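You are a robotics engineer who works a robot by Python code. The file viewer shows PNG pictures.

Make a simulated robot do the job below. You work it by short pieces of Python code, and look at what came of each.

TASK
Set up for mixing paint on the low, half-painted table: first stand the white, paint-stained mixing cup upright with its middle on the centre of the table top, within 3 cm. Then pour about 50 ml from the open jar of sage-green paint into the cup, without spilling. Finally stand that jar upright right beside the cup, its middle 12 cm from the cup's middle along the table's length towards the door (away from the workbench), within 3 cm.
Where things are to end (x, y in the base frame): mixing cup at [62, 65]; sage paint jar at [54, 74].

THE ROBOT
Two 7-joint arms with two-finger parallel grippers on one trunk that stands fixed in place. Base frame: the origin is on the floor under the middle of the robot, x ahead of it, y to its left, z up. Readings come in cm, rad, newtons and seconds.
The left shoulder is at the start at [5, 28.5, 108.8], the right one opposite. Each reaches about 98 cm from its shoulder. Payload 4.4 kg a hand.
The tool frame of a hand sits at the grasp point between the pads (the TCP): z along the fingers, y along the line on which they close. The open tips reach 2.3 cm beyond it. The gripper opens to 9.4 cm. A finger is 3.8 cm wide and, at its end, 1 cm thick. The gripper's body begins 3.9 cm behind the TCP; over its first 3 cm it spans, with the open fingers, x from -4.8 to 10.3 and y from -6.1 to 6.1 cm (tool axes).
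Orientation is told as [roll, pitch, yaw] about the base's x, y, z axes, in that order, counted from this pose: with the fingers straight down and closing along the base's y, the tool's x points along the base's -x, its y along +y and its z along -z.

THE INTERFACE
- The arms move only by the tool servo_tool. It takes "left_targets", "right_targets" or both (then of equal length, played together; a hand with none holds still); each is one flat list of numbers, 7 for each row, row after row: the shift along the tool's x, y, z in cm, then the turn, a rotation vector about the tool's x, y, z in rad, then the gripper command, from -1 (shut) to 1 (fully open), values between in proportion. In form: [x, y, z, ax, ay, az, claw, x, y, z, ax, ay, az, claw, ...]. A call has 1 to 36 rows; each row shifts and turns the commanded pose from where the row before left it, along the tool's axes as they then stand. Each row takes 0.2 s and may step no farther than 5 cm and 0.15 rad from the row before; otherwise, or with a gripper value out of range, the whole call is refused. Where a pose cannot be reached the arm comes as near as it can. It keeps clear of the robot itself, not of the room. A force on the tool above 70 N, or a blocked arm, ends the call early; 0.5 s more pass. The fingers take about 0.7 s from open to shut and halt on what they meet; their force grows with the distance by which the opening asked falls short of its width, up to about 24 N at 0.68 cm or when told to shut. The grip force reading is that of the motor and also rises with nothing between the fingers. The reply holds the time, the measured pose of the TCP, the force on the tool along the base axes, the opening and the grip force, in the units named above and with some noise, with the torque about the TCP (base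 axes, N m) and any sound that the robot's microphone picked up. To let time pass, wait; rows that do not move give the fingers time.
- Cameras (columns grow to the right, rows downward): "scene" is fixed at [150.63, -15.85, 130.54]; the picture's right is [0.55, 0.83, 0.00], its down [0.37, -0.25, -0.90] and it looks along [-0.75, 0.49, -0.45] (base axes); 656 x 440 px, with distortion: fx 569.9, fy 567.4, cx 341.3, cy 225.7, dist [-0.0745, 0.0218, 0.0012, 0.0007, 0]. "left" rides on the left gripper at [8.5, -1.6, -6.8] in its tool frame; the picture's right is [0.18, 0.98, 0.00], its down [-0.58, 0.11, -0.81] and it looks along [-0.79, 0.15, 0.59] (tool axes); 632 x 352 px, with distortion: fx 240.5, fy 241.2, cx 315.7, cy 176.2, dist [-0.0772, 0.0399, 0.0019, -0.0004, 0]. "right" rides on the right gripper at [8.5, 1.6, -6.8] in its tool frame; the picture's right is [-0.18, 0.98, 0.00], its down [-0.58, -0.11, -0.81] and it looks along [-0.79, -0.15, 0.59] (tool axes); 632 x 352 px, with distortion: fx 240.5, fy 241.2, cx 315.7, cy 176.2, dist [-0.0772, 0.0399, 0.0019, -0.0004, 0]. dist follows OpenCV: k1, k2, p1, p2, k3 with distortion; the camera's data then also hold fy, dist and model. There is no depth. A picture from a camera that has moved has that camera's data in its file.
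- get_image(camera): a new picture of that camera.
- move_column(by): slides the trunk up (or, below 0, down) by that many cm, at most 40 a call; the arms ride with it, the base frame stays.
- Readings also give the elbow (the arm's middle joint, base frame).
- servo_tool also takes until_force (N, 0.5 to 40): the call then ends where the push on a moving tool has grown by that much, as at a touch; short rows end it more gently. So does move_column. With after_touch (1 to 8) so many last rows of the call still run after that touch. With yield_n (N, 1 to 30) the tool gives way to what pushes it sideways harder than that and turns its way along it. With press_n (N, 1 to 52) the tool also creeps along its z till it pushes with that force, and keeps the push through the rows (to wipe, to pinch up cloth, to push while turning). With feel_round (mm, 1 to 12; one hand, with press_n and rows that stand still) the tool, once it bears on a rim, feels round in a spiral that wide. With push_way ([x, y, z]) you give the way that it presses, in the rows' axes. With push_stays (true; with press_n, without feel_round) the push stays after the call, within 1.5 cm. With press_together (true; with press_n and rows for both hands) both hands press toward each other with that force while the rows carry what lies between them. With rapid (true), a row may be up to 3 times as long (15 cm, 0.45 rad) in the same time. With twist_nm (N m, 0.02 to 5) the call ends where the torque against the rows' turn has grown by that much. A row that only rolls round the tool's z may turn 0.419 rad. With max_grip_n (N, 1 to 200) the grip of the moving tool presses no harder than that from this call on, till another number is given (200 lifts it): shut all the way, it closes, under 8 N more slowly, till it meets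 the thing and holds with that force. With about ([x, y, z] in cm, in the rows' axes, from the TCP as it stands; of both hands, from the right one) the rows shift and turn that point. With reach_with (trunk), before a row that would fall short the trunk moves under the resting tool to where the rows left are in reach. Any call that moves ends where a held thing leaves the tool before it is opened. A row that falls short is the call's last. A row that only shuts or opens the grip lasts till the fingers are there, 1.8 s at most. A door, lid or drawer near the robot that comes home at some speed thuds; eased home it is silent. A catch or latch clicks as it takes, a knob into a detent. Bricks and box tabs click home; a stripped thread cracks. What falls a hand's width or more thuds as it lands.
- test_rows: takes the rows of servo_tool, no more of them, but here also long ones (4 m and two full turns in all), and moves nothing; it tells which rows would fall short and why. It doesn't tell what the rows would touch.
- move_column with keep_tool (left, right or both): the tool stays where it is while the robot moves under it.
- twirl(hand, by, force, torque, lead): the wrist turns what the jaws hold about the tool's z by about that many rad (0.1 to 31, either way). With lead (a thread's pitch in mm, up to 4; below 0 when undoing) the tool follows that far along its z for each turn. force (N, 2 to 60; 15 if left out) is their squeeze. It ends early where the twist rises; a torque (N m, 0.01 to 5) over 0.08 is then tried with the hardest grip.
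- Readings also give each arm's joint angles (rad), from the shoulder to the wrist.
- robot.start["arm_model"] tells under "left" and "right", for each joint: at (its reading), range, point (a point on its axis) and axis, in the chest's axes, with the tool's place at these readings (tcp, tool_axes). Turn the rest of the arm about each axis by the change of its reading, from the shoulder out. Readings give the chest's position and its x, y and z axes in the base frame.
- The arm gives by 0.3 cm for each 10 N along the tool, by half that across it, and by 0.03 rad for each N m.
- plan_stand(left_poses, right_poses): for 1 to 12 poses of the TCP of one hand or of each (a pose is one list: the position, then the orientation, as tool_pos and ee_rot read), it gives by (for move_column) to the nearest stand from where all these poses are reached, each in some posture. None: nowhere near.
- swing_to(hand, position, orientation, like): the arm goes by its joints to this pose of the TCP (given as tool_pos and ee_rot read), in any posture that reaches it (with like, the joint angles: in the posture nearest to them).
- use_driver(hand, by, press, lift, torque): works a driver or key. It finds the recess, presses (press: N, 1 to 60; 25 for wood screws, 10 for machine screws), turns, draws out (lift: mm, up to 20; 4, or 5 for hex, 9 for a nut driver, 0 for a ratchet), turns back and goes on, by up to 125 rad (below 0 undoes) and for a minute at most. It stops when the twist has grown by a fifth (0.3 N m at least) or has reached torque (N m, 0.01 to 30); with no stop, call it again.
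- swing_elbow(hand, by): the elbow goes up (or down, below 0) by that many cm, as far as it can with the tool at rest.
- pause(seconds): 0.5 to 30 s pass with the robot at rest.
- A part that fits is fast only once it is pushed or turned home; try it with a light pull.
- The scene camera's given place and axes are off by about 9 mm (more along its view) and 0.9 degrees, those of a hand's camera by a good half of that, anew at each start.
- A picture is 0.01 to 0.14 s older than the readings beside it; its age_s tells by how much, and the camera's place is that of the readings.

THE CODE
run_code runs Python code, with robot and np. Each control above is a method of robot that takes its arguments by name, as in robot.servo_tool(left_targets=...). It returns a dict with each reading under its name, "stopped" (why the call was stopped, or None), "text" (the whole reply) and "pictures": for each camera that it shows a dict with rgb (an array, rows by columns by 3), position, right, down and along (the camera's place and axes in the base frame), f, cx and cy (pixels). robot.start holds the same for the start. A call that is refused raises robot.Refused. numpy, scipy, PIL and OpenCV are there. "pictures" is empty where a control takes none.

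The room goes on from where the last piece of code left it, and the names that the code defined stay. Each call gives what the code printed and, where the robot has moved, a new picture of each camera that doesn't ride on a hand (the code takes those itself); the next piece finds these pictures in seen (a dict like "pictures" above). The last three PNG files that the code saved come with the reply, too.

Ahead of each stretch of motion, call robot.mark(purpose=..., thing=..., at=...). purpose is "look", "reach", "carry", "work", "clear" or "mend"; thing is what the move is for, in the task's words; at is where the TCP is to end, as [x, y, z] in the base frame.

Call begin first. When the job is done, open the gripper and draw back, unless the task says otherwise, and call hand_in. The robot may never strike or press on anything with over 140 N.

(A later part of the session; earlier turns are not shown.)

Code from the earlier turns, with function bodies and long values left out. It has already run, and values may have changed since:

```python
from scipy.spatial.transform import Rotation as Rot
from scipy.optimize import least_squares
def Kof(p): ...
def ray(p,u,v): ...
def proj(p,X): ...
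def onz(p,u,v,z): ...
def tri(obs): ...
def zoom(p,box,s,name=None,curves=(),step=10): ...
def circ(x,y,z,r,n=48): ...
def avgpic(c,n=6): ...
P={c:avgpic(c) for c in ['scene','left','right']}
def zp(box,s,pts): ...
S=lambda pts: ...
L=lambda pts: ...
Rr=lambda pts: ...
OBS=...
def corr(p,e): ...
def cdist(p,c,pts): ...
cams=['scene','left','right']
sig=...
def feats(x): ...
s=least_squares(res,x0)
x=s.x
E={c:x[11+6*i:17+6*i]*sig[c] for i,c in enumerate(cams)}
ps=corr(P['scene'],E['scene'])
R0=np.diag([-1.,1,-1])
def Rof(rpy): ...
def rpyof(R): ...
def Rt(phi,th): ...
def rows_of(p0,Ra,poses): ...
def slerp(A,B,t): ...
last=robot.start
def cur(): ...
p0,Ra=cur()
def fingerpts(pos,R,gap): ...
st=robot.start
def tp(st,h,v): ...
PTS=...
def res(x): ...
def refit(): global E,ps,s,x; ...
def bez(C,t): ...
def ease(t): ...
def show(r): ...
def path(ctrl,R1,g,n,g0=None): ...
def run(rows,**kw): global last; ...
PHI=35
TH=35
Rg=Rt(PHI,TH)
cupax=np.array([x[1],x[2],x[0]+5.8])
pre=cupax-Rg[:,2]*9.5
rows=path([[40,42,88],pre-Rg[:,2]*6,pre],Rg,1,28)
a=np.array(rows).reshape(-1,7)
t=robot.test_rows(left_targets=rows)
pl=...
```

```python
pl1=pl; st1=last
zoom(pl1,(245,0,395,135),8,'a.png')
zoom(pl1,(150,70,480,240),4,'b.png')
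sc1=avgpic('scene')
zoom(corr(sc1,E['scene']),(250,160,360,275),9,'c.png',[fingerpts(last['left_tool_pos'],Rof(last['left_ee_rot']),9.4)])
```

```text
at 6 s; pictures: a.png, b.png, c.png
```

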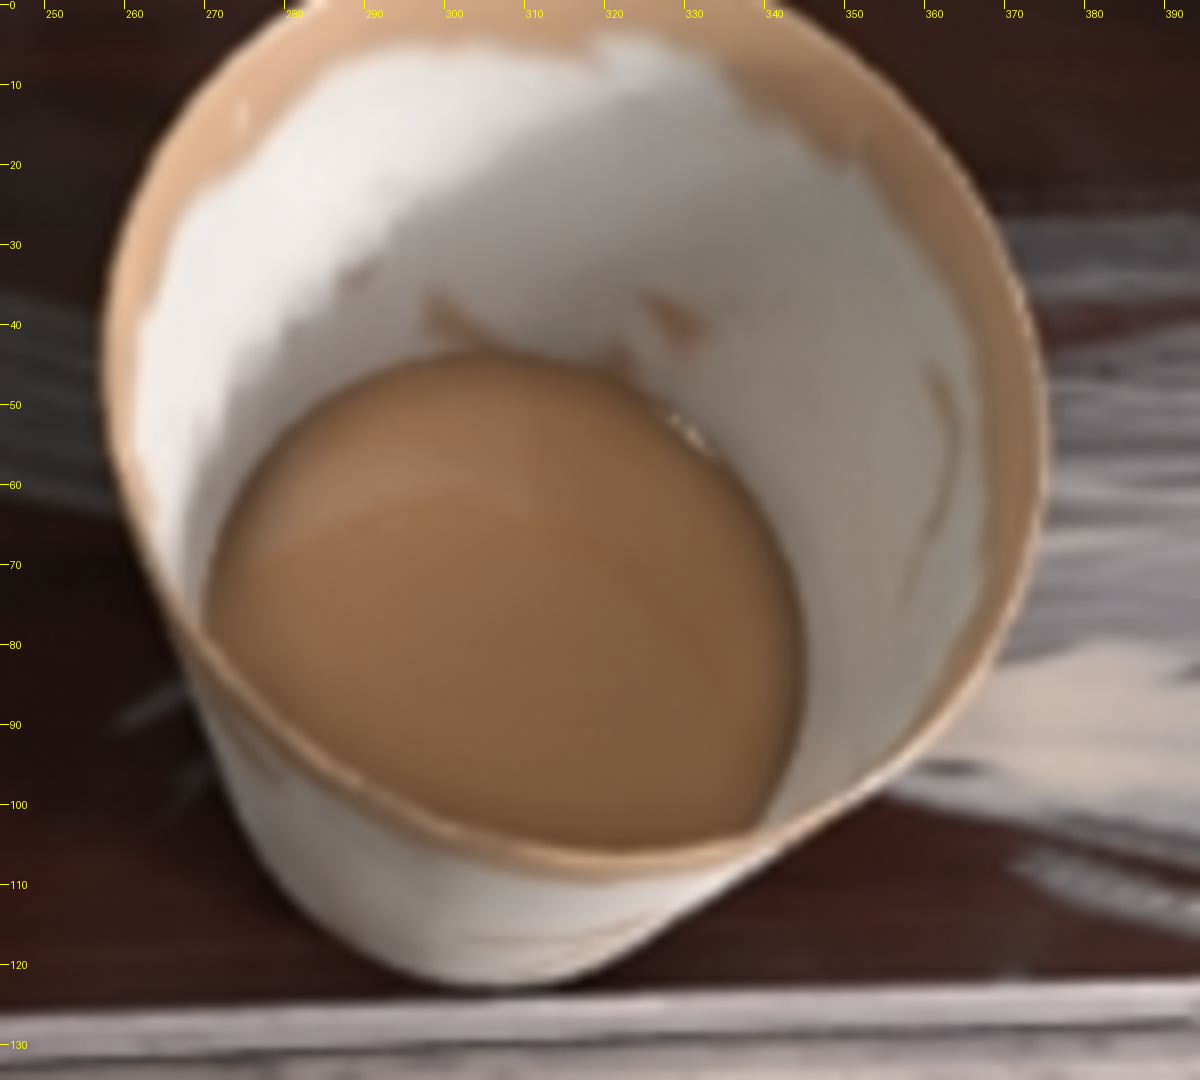

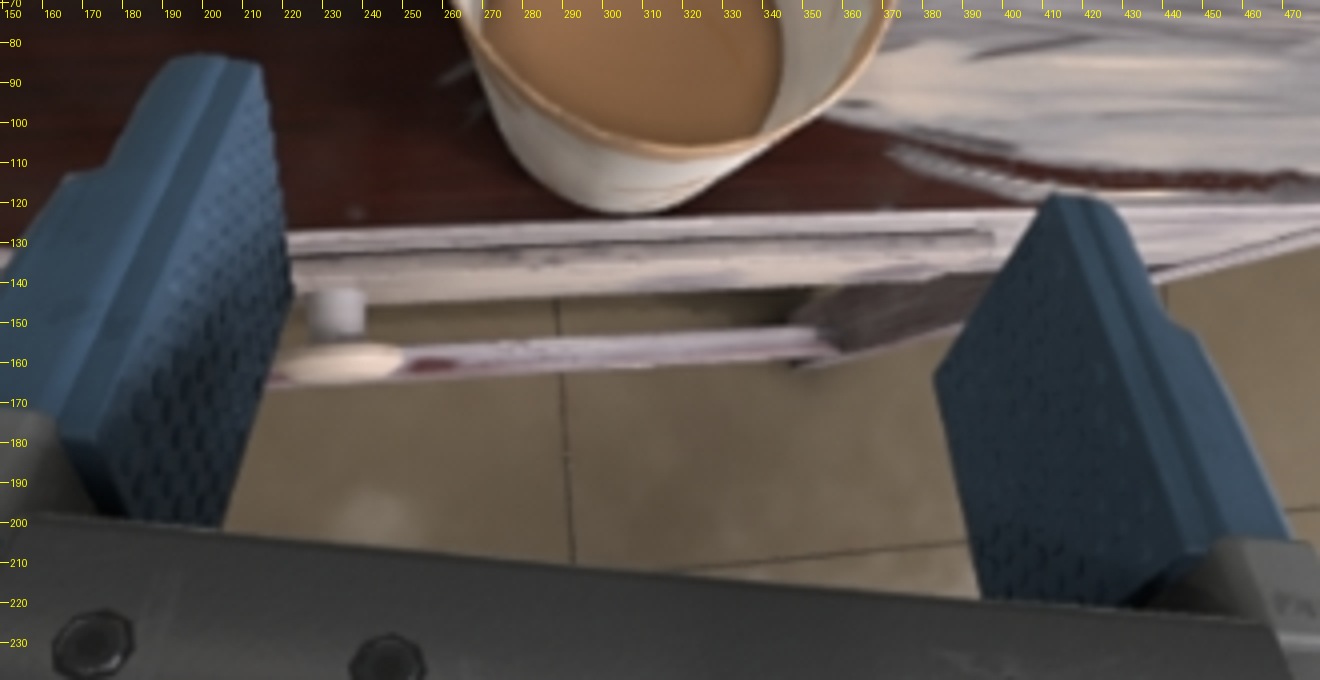

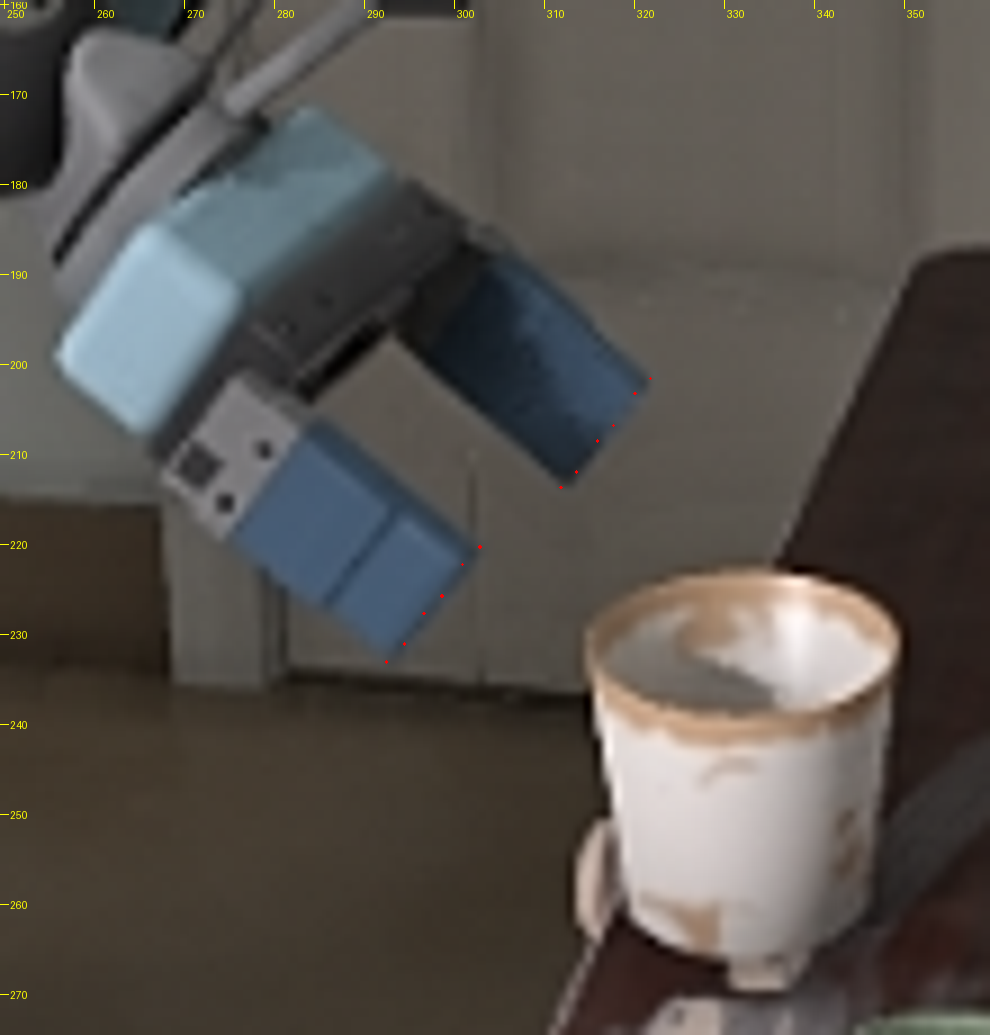

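```python
Z=lambda pts: zp((245,0),8,pts)
OBS+=[(pl1,'left','cuprim',Z([(285,5),(200,85),(135,190),(102,340),(115,470),(165,590),(270,740),(420,838),(600,872),(760,850),(900,770),(1000,650),(1050,450),(1020,270),(940,135),(850,50),(785,5)])),
(pl1,'left','cupbase',Z([(255,850),(300,915),(380,966),(490,990),(580,977)])),
(pl1,'left','cupliq',Z([(203,600),(235,495),(300,415),(390,362),(490,348),(600,370),(700,435),(770,520),(805,630),(800,740),(770,815)])),
(P['left'],'left','cupliq',L([(442,305),(480,360),(540,398),(690,398),(745,330)])),
(pl1,'left','jarbase',zp((0,0),2,[(868,35),(885,66),(910,87),(935,94),(955,90)]))]
PTS+=[(tp(st1,'left',[-1.9,-4.7,2.3]),(312,213.7)),(tp(st1,'left',[-1.9,5.7,2.3]),(292.5,232.9))]
LP=[(tp(st1,'left',v),uv) for v,uv in [([1.9,-4.7,2.3],(215,85.5)),([-1.9,-4.7,2.3],(223.3,143.3)),([1.9,4.7,2.3],(412,118)),([-1.9,4.7,2.3],(382.5,163.3))]]
print([proj(corr(pl1,E['left']),X)[0]-uv for X,uv in LP])
print([proj(pl1,X)[0]-uv for X,uv in LP])
x=np.r_[x[:29],2.7,3.2]
def feats(x):
    zt,cx,cy,ch,cr,cb,jx,jy,jh,jr,jb=x[:11]
    return {'cuprim':(cx,cy,zt+ch,cr),'cupbase':(cx,cy,zt+.1,cb),'jarrim':(jx,jy,zt+jh,jr),'jarbase':(jx,jy,zt+.2,jb),'cupliq':(cx,cy,zt+x[29],x[30])}
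def res(x):
    F=feats(x);E={c:x[11+6*i:17+6*i]*sig[c] for i,c in enumerate(cams)}
    r=[cdist(corr(p,E[c]),F[f],pts)/.5 for p,c,f,pts in OBS]
    q=corr(P['scene'],E['scene'])
    r+=[(proj(q,X)[0]-uv)/.7 for X,uv in PTS]
    q=corr(pl1,E['left'])
    r+=[(proj(q,X)[0]-uv)/2 for X,uv in LP]
    return np.concatenate(r+[x[11:29]])
def refit():
    global x,E,ps,s
    s=least_squares(res,x);x=s.x
    print(x[:11],x[29:],'\n',x[11:29].reshape(3,6),np.sqrt(np.mean(s.fun**2)))
    sd=np.sqrt(np.diag(np.linalg.inv(s.jac.T@s.jac)));print(sd[:11],sd[29:])
    E={c:x[11+6*i:17+6*i]*sig[c] for i,c in enumerate(cams)}
    ps=corr(P['scene'],E['scene'])
refit()
print([proj(corr(pl1,E['left']),X)[0]-uv for X,uv in LP])
p0,Ra=cur();print(Ra.T@(np.array([x[1],x[2],x[0]+5.8])-p0))
```

```text
[array([-3.199,  4.519]), array([-1.673,  5.958]), array([0.971, 3.912]), array([-0.633,  5.752])]
[array([2.554, 3.959]), array([3.138, 5.193]), array([5.887, 3.445]), array([3.533, 5.21 ])]
[61.802 54.229 45.306  7.415  3.931  3.188 72.983 38.55   6.886  2.878  3.657] [2.428 3.269] 
 [[ 0.213  0.167  1.175 -1.858 -0.07   0.019]
 [ 0.197  0.743 -0.746  0.469  1.52   0.61 ]
 [ 0.337  1.413 -0.509 -0.233  0.439  0.873]] 0.6622983852785355
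[0.099 0.051 0.028 0.074 0.022 0.039 0.095 0.063 0.064 0.02  0.043] [0.112 0.033]
[array([1.791, 2.109]), array([1.984, 2.636]), array([-0.099,  0.783]), array([-0.783,  2.148])]
[0.148 0.074 9.568]
at 6 s; pictures: none, as the robot has not moved
```

```python
ZT=x[0]
gc=np.array([x[1],x[2],ZT+5.8])-Rg[:,2]*0.9
robot.mark(purpose='reach',thing='mixing cup',at=[float(v) for v in gc])
run(path([gc],Rg,1,9)+[0,0,0,0,0,0,1]*2)
print(last['text'])
pl2=avgpic('left');st2=last;F=feats(x)
zoom(corr(pl2,E['left']),(0,0,632,352),2,'a.png',[circ(*F['cuprim']),circ(*F['cupliq'])],step=50)
```

```text
stopped None
clock 8.4
left_tool_pos [53.62, 44.95, 68.12]
left_ee_rot [0.005, 0.961, -2.53]
left_contact_force [0.5, -0.4, 0.0]
left_wrist_torque [0.03, 0.0, 0.01]
left_finger_gap 9.42
left_grasp_force 0.0
left_joint angles [0.845, 1.112, -1.529, 1.934, 0.007, -1.309, -1.215]
left_elbow [20.24, 65.14, 95.44]
clock: 8.4
left_tool_pos: [53.62, 44.95, 68.12]
left_ee_rot: [0.005, 0.961, -2.53]
left_contact_force: [0.5, -0.4, 0.0]
left_mean force: [0.36, -0.14, 0.02]
left_wrist_torque: [0.03, 0.0, 0.01]
left_finger_gap: 9.42
left_grasp_force: 0.0
left_joint angles: [0.845, 1.112, -1.529, 1.934, 0.007, -1.309, -1.215]
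left_elbow: [20.24, 65.14, 95.44]
right_tool_pos: [58.13, 10.16, 99.35]
right_ee_rot: [0.001, 0.0, 0.0]
right_contact_force: [-0.7, -0.2, 0.0]
right_mean force: [-0.13, 0.44, 0.09]
right_wrist_torque: [-0.01, -0.02, 0.02]
right_finger_gap: 9.41
right_grasp_force: 0.1
right_joint angles: [1.614, 0.037, -1.463, 1.37, -1.55, 1.688, -1.803]
right_elbow: [46.92, -27.74, 110.79]
left joints allow a turn about the tool's z of: [2.269, -5.585]
trunk travel left (down, up): [-16.7, 39.6]
chest position: [-0.07, 0.06, 108.78]
chest axes: [[1.0, 0.0, 0.0], [0.0, 1.0, 0.0], [0.0, 0.0, 1.0]]
at 8 s; pictures: scene, a.png
```

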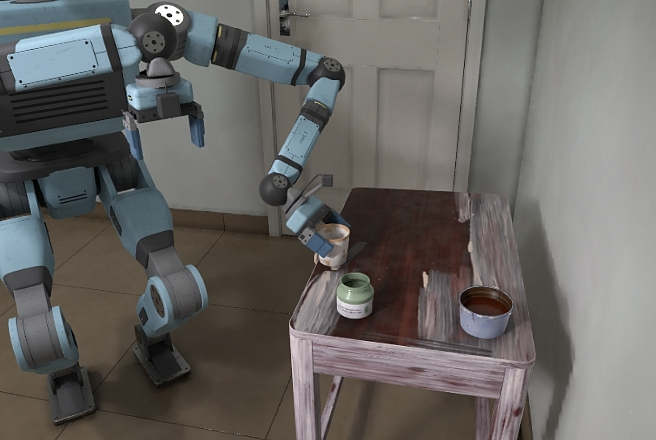

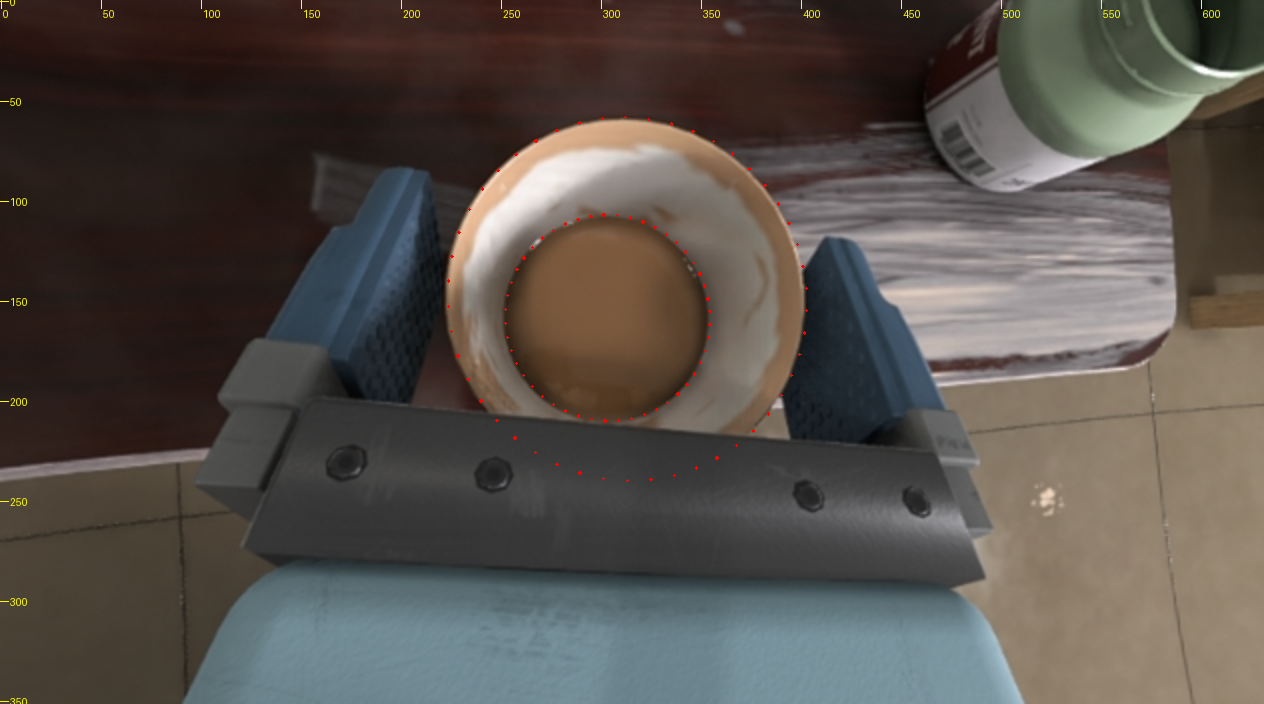

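```python
run([0,0,0,0,0,0,-1]*3,max_grip_n=8); print(last.get('left_mean force'))
pl=avgpic('left',3)
zoom(corr(pl,E['left']),(0,0,632,352),2,'a.png',[circ(*F['cuprim']),circ(*F['cupliq'])],step=50)
```

```text
stopped None
clock 10.8
left_tool_pos [53.63, 44.94, 68.15]
left_ee_rot [-0.009, 0.956, -2.538]
left_contact_force [0.5, 0.2, 0.9]
left_wrist_torque [-0.05, -0.05, -0.03]
left_finger_gap 7.46
left_grasp_force 6.7
left_joint angles [0.846, 1.112, -1.529, 1.934, 0.014, -1.312, -1.223]
left_elbow [20.24, 65.14, 95.44]
[0.17, 0.04, -0.03]
at 11 s; pictures: scene, a.png
```

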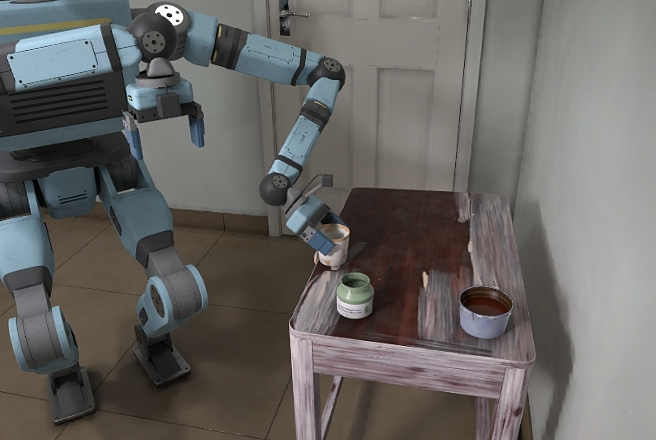

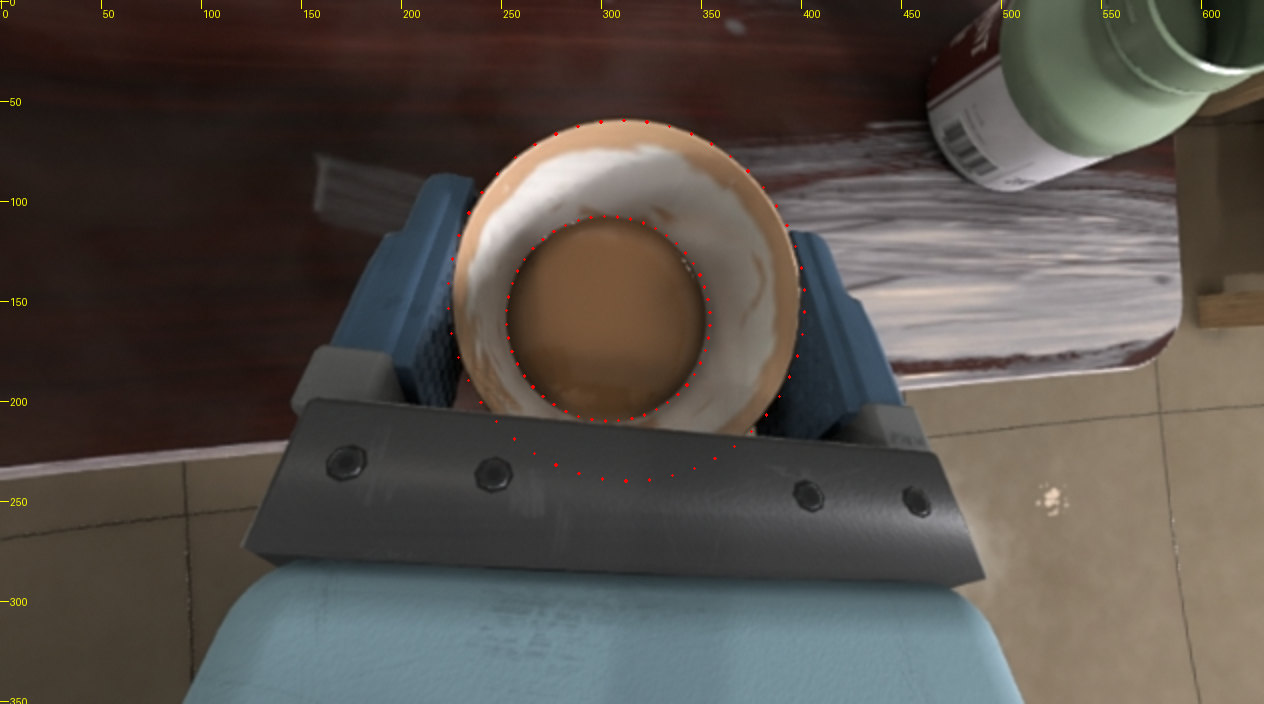

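```python
cs=[onz(ps,270+u/5-.5,170+v/5-.5,ZT) for u,v in [(412,86),(1185,122),(1340,968),(82,792)]]
print(np.array(cs),np.mean(cs,0))
CT=np.array([62.0,65.0])
pc=gc+np.r_[CT-x[1:3],0]
robot.mark(purpose='carry',thing='mixing cup',at=[float(v) for v in pc])
run(path([gc+[0,0,6],pc+[0,0,6],pc+[0,0,.7]],Rg,-1,20)+[0,0,0,0,0,0,-1]*3); print(last.get('left_mean force'))
pl=avgpic('left',3)
zoom(corr(pl,E['left']),(0,0,632,352),2,'a.png',[circ(*CT,ZT+.7+x[3],x[4]),circ(*CT,ZT+.7+x[29],x[30])],step=50)
zoom(corr(avgpic('scene'),E['scene']),(330,140,460,290),7,'b.png',[circ(*CT,ZT+.7+x[3],x[4]),circ(*CT,ZT+.7,x[5])])
```

```text
[[ 22.369  72.608  61.802]
 [ 51.265 107.227  61.802]
 [104.723  56.271  61.802]
 [ 71.044  23.969  61.802]] [62.35  65.019 61.802]
stopped None
clock 15.4
left_tool_pos [61.3, 64.62, 68.86]
left_ee_rot [0.002, 0.957, -2.531]
left_contact_force [0.2, 0.6, -0.5]
left_wrist_torque [-0.02, -0.02, 0.01]
left_finger_gap 7.45
left_grasp_force 6.3
left_joint angles [0.906, 1.223, -1.477, 1.534, 0.14, -0.808, -1.374]
left_elbow [17.71, 67.48, 98.82]
[-0.03, 0.12, -0.96]
at 15 s; pictures: scene, a.png, b.png
```

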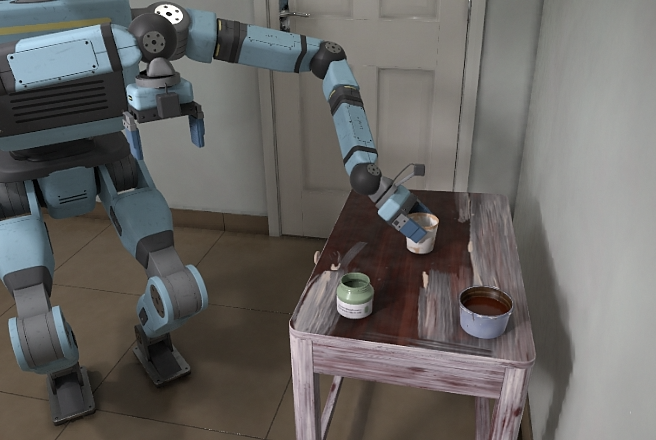

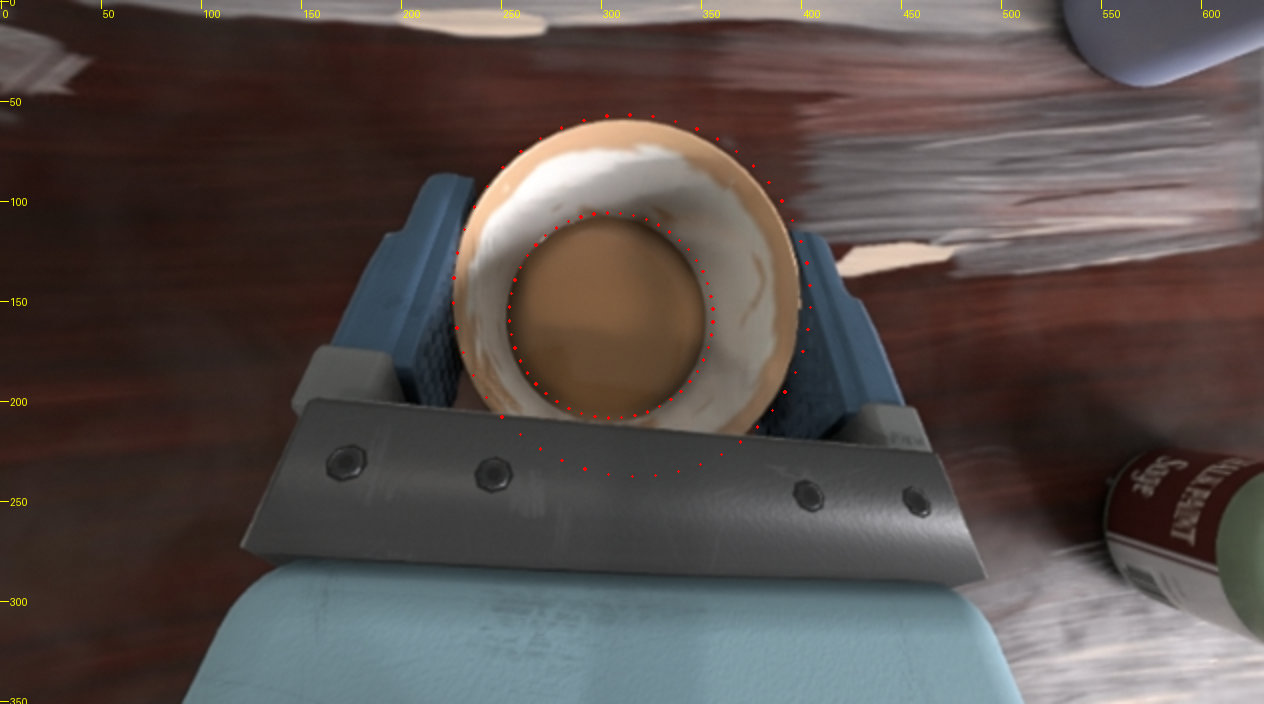

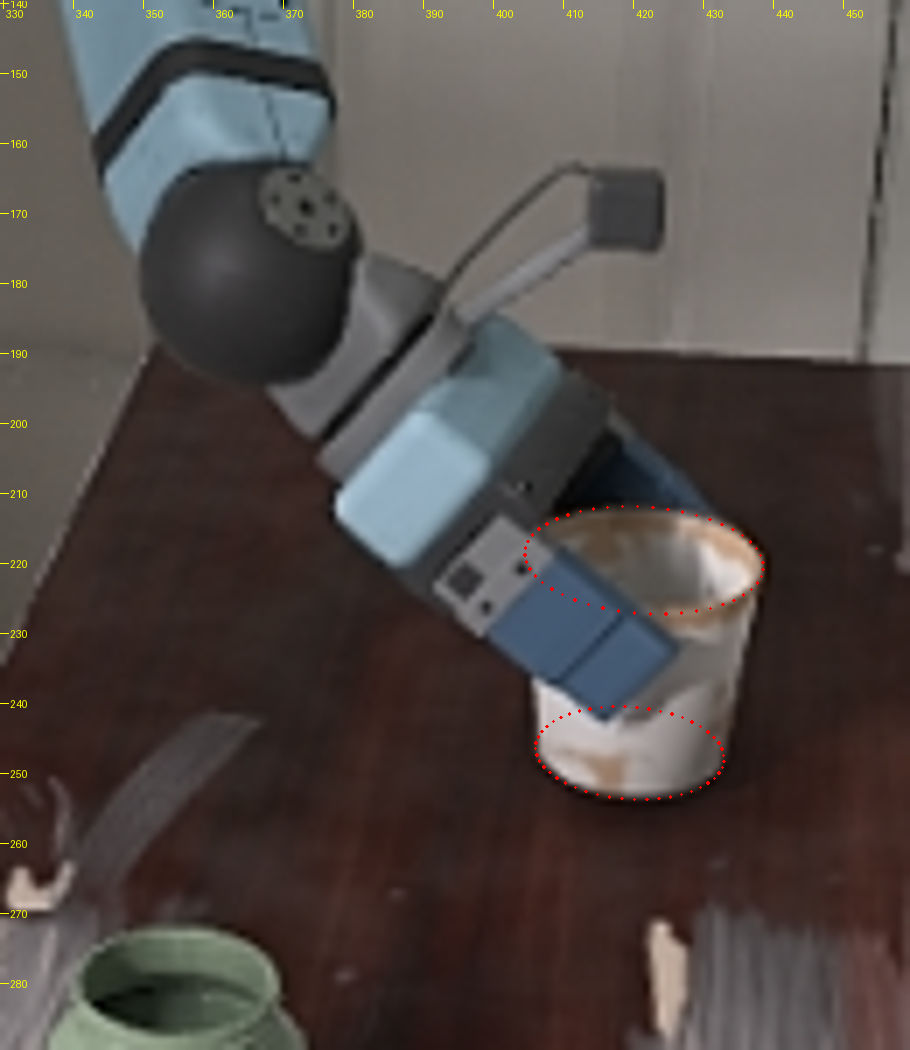

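```python
run(path([pc+[0,0,-.12]],Rg,-1,5)+[0,0,0,0,0,0,-1]*3,until_force=2.5); print(last.get('left_mean force'))
```

```text
stopped stopped in row 6 (left hand): the force on the tool changed by as much as was asked; the commanded pose now lies on the row's line, as far along as the tool got
clock 17.1
left_tool_pos [61.46, 64.55, 68.12]
left_ee_rot [0.002, 0.961, -2.529]
left_contact_force [0.7, -0.2, 0.4]
left_wrist_torque [0.03, 0.04, -0.01]
left_finger_gap 7.46
left_grasp_force 6.3
left_joint angles [0.895, 1.213, -1.477, 1.52, 0.124, -0.805, -1.36]
left_elbow [17.9, 67.28, 98.89]
None
at 17 s; pictures: scene
```

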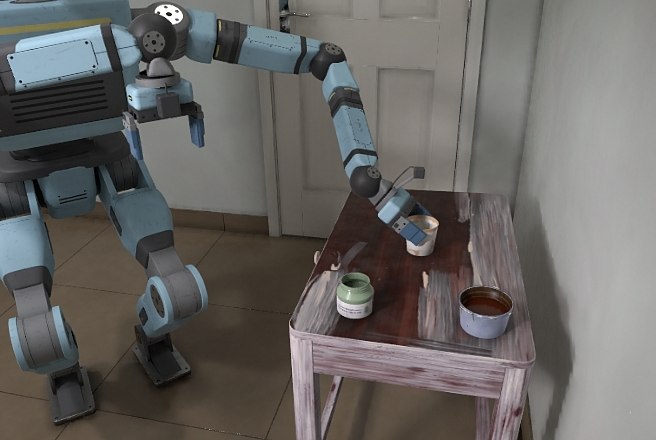

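```python
robot.mark(purpose='clear',thing='mixing cup',at=[float(v) for v in pc-Rg[:,2]*8+[0,0,2]])
run([0,0,0,0,0,0,1])
pl3=avgpic('left');st3=last
zoom(corr(pl3,E['left']),(0,0,632,352),2,'a.png',[circ(*CT,ZT+x[3],x[4]),circ(*CT,ZT+x[29],x[30])],step=50)
from scipy.interpolate import BSpline
def spl(ctrl,n):
    C=np.array(ctrl,float);k=min(2,len(C)-1);m=len(C)
    b=BSpline(np.r_[[0]*k,np.linspace(0,1,m-k+1),[1]*k],C,k)
    u=np.linspace(0,1,600);Q=b(u);sl=np.r_[0,np.cumsum(np.linalg.norm(np.diff(Q,axis=0),axis=1))]
    return b(np.interp([ease(i/n)*sl[-1] for i in range(1,n+1)],sl,u))
def boxpts(xr,yr,zr,d=.5):
    g=[np.linspace(a,b,int(abs(b-a)/d)+2) for a,b in (xr,yr,zr)]
    return np.stack(np.meshgrid(*g),-1).reshape(-1,3)
def handpts(gap):
    return np.vstack([boxpts((-1.9,1.9),(s*gap/2,s*(gap/2+1.4)),(-3.9,2.3)) for s in (-1,1)]+[boxpts((-2.8,2.8),(-6.1,6.1),(-10,-3.9)),boxpts((-4.8,-2),(-2,2),(-9,-3.9)),boxpts((6.7,10.3),(-3.6,.4),(-9,-5))])
def clear(Q,c,r,z1):
    dr=np.hypot(Q[:,0]-c[0],Q[:,1]-c[1])-r;dz=Q[:,2]-z1
    return np.where((dr>0)&(dz>0),np.hypot(dr,dz),np.maximum(dr,dz)).min()
JX=x[6:8].copy()
jax=np.r_[JX,ZT+3.0]; prej=jax-Rg[:,2]*8.5
p0,Ra=cur()
Q=spl([p0,p0-Rg[:,2]*7+[0,0,1],p0-Rg[:,2]*11+[0,-2,1.5],prej-Rg[:,2]*6+[0,0,1],prej],22)
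H=handpts(9.4)@Rg.T
for q in Q: print(q,round(clear(H+q,CT,3.95,ZT+7.45),1),round(clear(H+q,JX,3.7,ZT+6.9),1))
```

```text
stopped None
clock 17.9
left_tool_pos [61.46, 64.55, 68.12]
left_ee_rot [0.002, 0.961, -2.529]
left_contact_force [-1.3, 0.4, 0.0]
left_wrist_torque [0.0, 0.01, 0.0]
left_finger_gap 9.38
left_grasp_force 0.1
left_joint angles [0.895, 1.213, -1.477, 1.52, 0.124, -0.805, -1.36]
left_elbow [17.9, 67.28, 98.89]
[61.305 64.441 68.286] 0.7 18.1
[60.859 64.125 68.762] 0.7 18.1
[60.153 63.614 69.514] 0.7 18.1
[59.223 62.915 70.506] 0.9 18.1
[58.105 62.024 71.696] 1.8 18.0
[56.847 60.916 73.031] 3.3 17.8
[55.539 59.486 74.409] 5.1 17.6
[55.152 57.147 75.167] 6.4 16.3
[55.601 54.483 75.359] 7.2 14.3
[56.304 51.768 75.37 ] 8.1 12.1
[57.137 49.041 75.285] 9.3 10.1
[58.04  46.338 75.142] 10.9 8.4
[58.979 43.701 74.958] 12.7 7.0
[59.975 41.194 74.69 ] 14.6 6.2
[61.043 38.891 74.302] 16.4 5.8
[62.195 36.882 73.761] 18.1 5.6
[63.433 35.297 73.031] 19.5 5.3
[64.707 34.323 72.109] 20.3 4.8
[65.841 34.048 71.135] 20.6 4.1
[66.654 34.214 70.343] 20.4 3.4
[67.124 34.453 69.847] 20.3 2.9
[67.28  34.556 69.677] 20.2 2.7
at 18 s; pictures: scene, a.png
```

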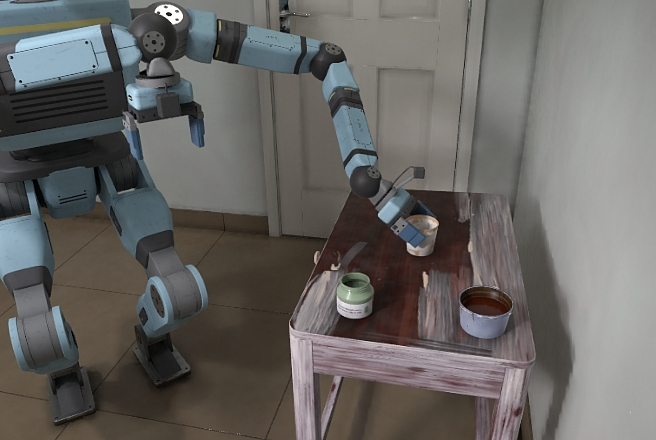

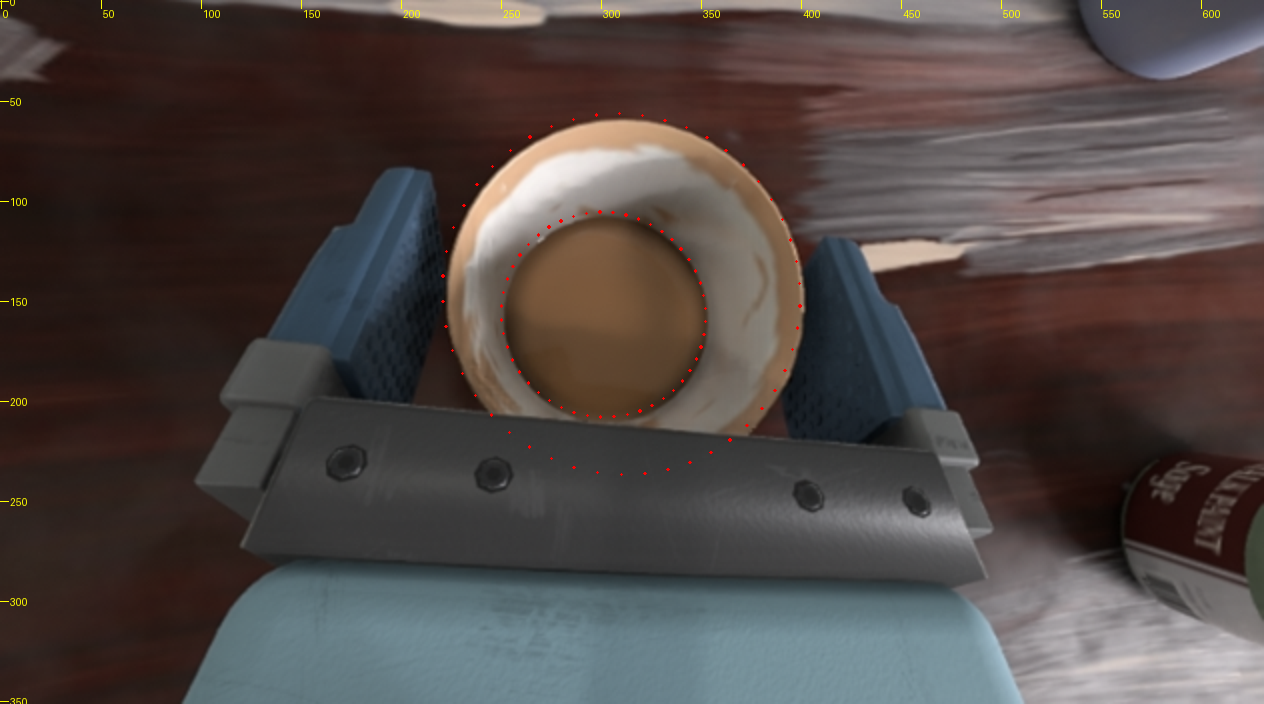

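```python
robot.mark(purpose='reach',thing='sage paint jar',at=[float(v) for v in jax-Rg[:,2]*1.1])
run(rows_of(p0,Ra,[(q,Rg,1) for q in Q]))
pl4=avgpic('left');st4=last;F=feats(x)
zoom(corr(pl4,E['left']),(0,0,632,352),2,'a.png',[circ(*F['jarrim']),circ(*F['jarbase']),circ(*CT,ZT+x[3],x[4])],step=50)
zoom(pl4,(235,0,395,150),7,'b.png')
sc4=avgpic('scene')
zoom(corr(sc4,E['scene']),(290,200,450,330),7,'c.png',[circ(*CT,ZT+x[3],x[4]),circ(*CT,ZT,x[5])])
```

```text
stopped None
clock 22.8
left_tool_pos [67.26, 34.69, 69.69]
left_ee_rot [0.002, 0.961, -2.529]
left_contact_force [-0.5, 0.7, -0.3]
left_wrist_torque [0.01, -0.02, 0.0]
left_finger_gap 9.38
left_grasp_force 0.0
left_joint angles [0.97, 0.761, -1.466, 1.621, 0.124, -1.365, -1.365]
left_elbow [31.44, 56.03, 91.06]
at 23 s; pictures: scene, a.png, b.png, c.png
```

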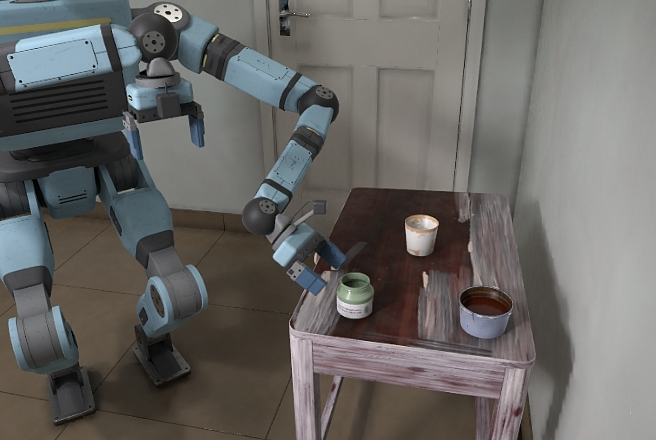

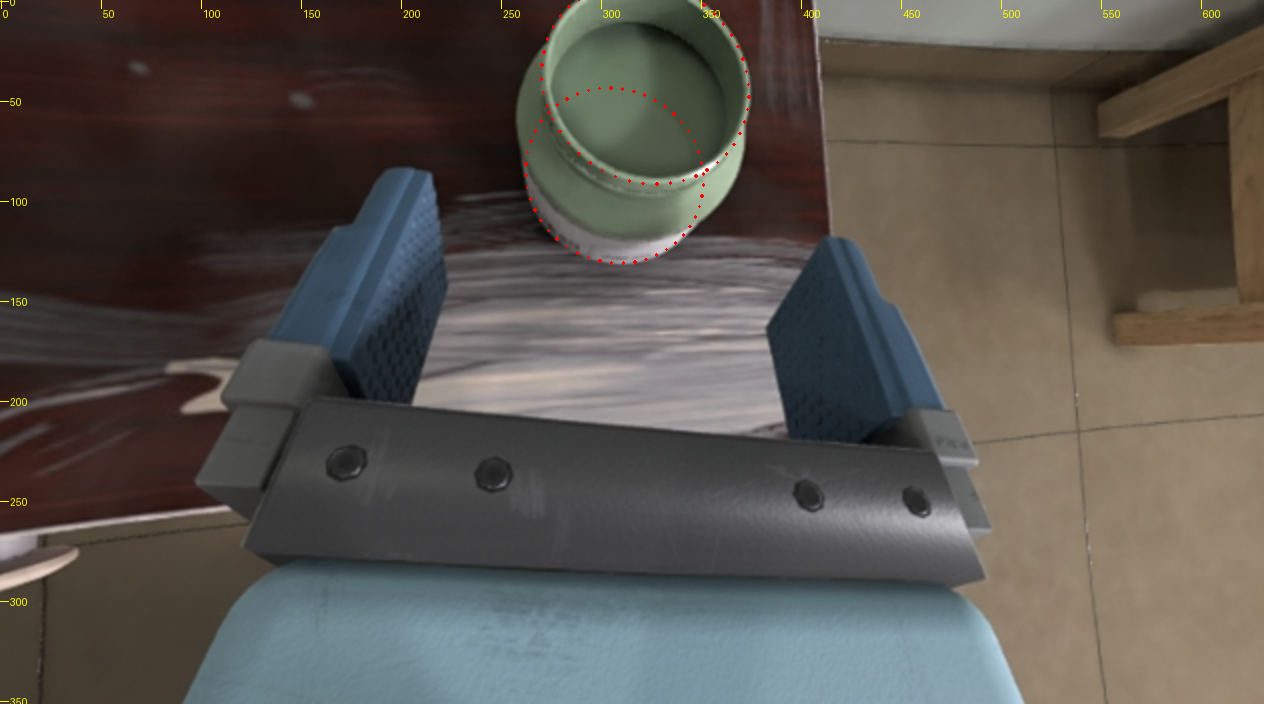

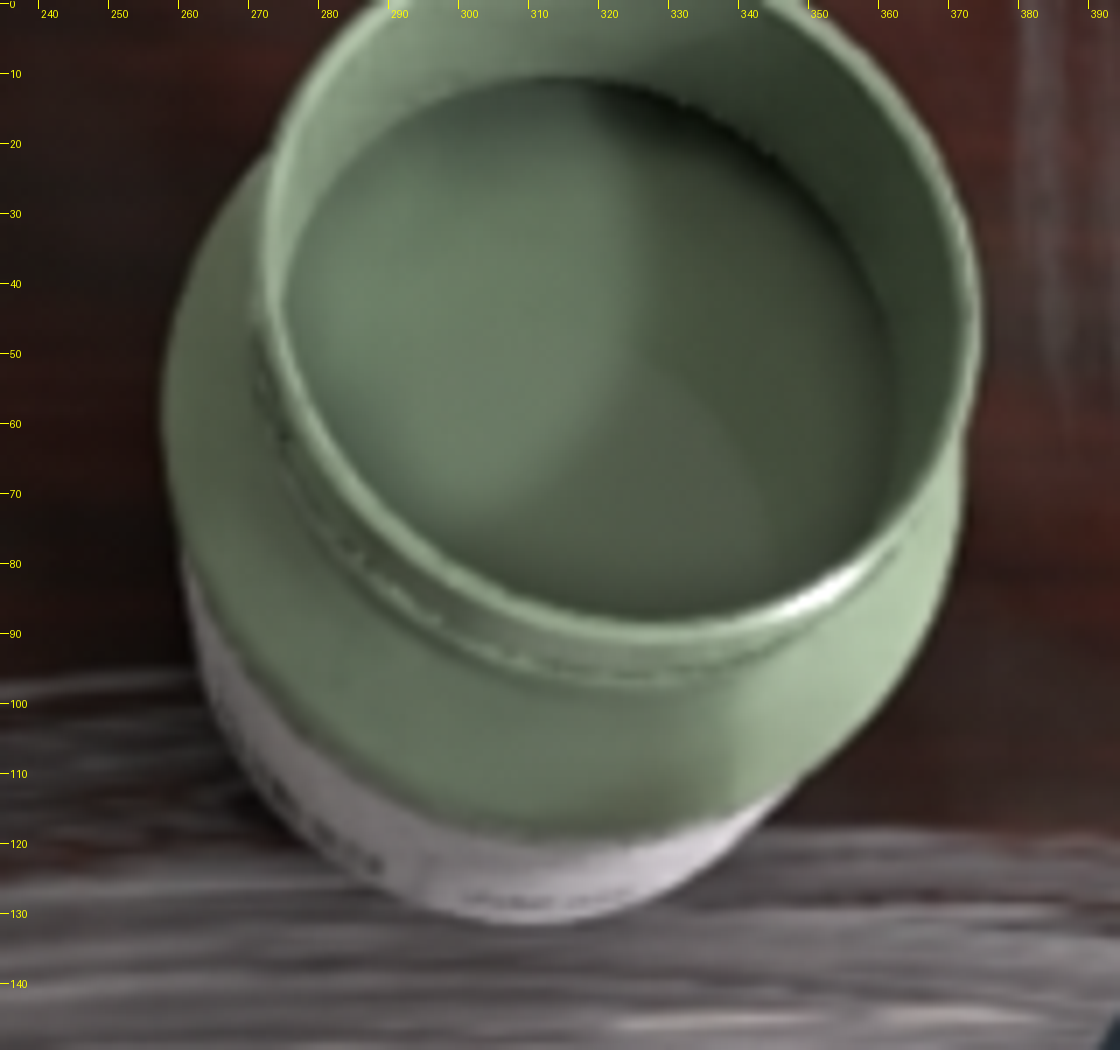

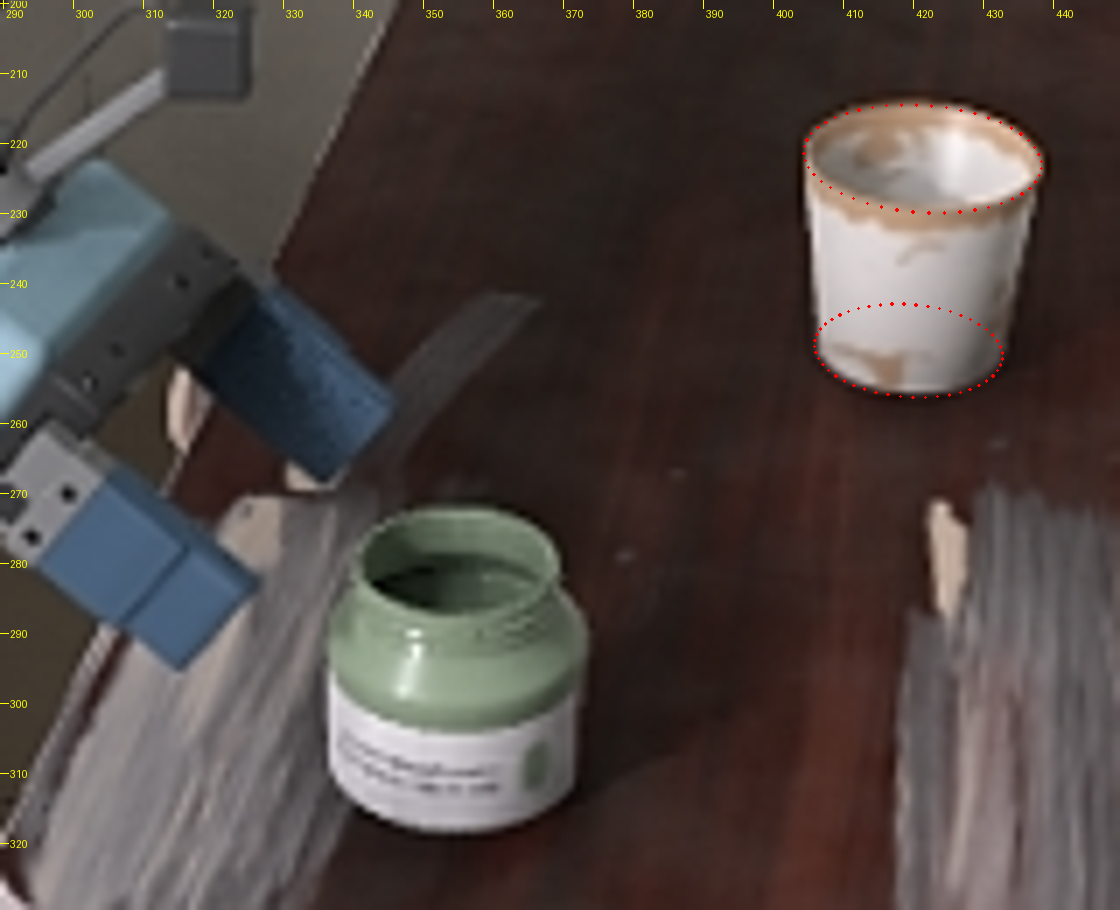

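```python
Z=lambda pts: zp((235,0),7,pts)
OBS+=[(pl4,'left','jarrim',Z([(365,5),(305,80),(272,160),(262,260),(282,380),(350,500),(450,590),(560,634),(680,641),(800,615),(900,540),(965,425),(983,330),(960,200),(890,75),(805,5)])),
(pl4,'left','jarbase',Z([(212,700),(270,810),(350,882),(440,917),(530,927),(630,908),(720,858)])),
(pl4,'left','neckin',Z([(290,260),(335,180),(410,112),(490,82),(570,75),(670,98),(770,155),(850,245),(890,350)])),
(P['scene'],'scene','neckin',S([(440,680),(480,652),(550,638),(620,650),(660,675)])),
(pl4,'left','label',Z([(200,615),(260,705),(350,785),(450,830),(570,846),(680,832),(770,797)])),
(P['scene'],'scene','label',S([(375,825),(420,865),(480,888),(550,896),(620,888),(690,858)])),
(pl4,'left','rimin',Z([(284,300),(320,430),(400,530),(500,595),(640,622),(760,610),(860,560)])),
]
x=np.r_[x[:31],5.4,2.7,3.4,3.7,2.7]
def feats(x):
    zt,cx,cy,ch,cr,cb,jx,jy,jh,jr,jb=x[:11]
    return {'cuprim':(cx,cy,zt+ch,cr),'cupbase':(cx,cy,zt+.1,cb),'jarrim':(jx,jy,zt+jh,jr),'jarbase':(jx,jy,zt+.2,jb),'cupliq':(cx,cy,zt+x[29],x[30]),'neckin':(jx,jy,zt+x[31],x[32]),'label':(jx,jy,zt+x[33],x[34]),'rimin':(jx,jy,zt+jh,x[35])}
refit()
def enh(p,lo,hi):
    q=dict(p);q['rgb']=np.clip((p['rgb'].astype(float)-lo)/(hi-lo)*255,0,255).astype(np.uint8);return q
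JX=x[6:8].copy()
sc4=avgpic('scene',20)
zoom(enh(corr(sc4,E['scene']),10,140),(332,266,380,322),18,'a.png',[circ(*JX,x[0]+h,3.5,60)[20:30] for h in (3,3.5,4,4.5)])
zoom(enh(corr(pl4,E['left']),20,130),(265,0,385,100),9,'b.png',[circ(*JX,x[0]+h,3.5,60) for h in (.4,4)])
zoom(corr(pl2,E['left']),(450,0,632,110),6,'c.png',[circ(*JX,x[0]+h,r,90) for h,r in ((.2,3.67),(4.2,3.67),(5.4,2.85),(x[8],x[9]))])
```

```text
[61.829 54.221 45.332  7.383  3.922  3.185 72.995 38.566  6.858  2.87   3.712] [2.406 3.26  5.353 2.754 3.676 3.705 2.731] 
 [[ 0.183  0.194  1.135 -1.842 -0.052  0.015]
 [-0.018  0.58  -0.659  0.287  1.818  0.902]
 [ 0.283  1.733 -0.633  0.074  0.316  0.837]] 0.7541908984046597
[0.085 0.047 0.025 0.064 0.017 0.037 0.049 0.031 0.051 0.012 0.028] [0.107 0.03  0.072 0.033 0.079 0.029 0.016]
at 23 s; pictures: a.png, b.png, c.png
```

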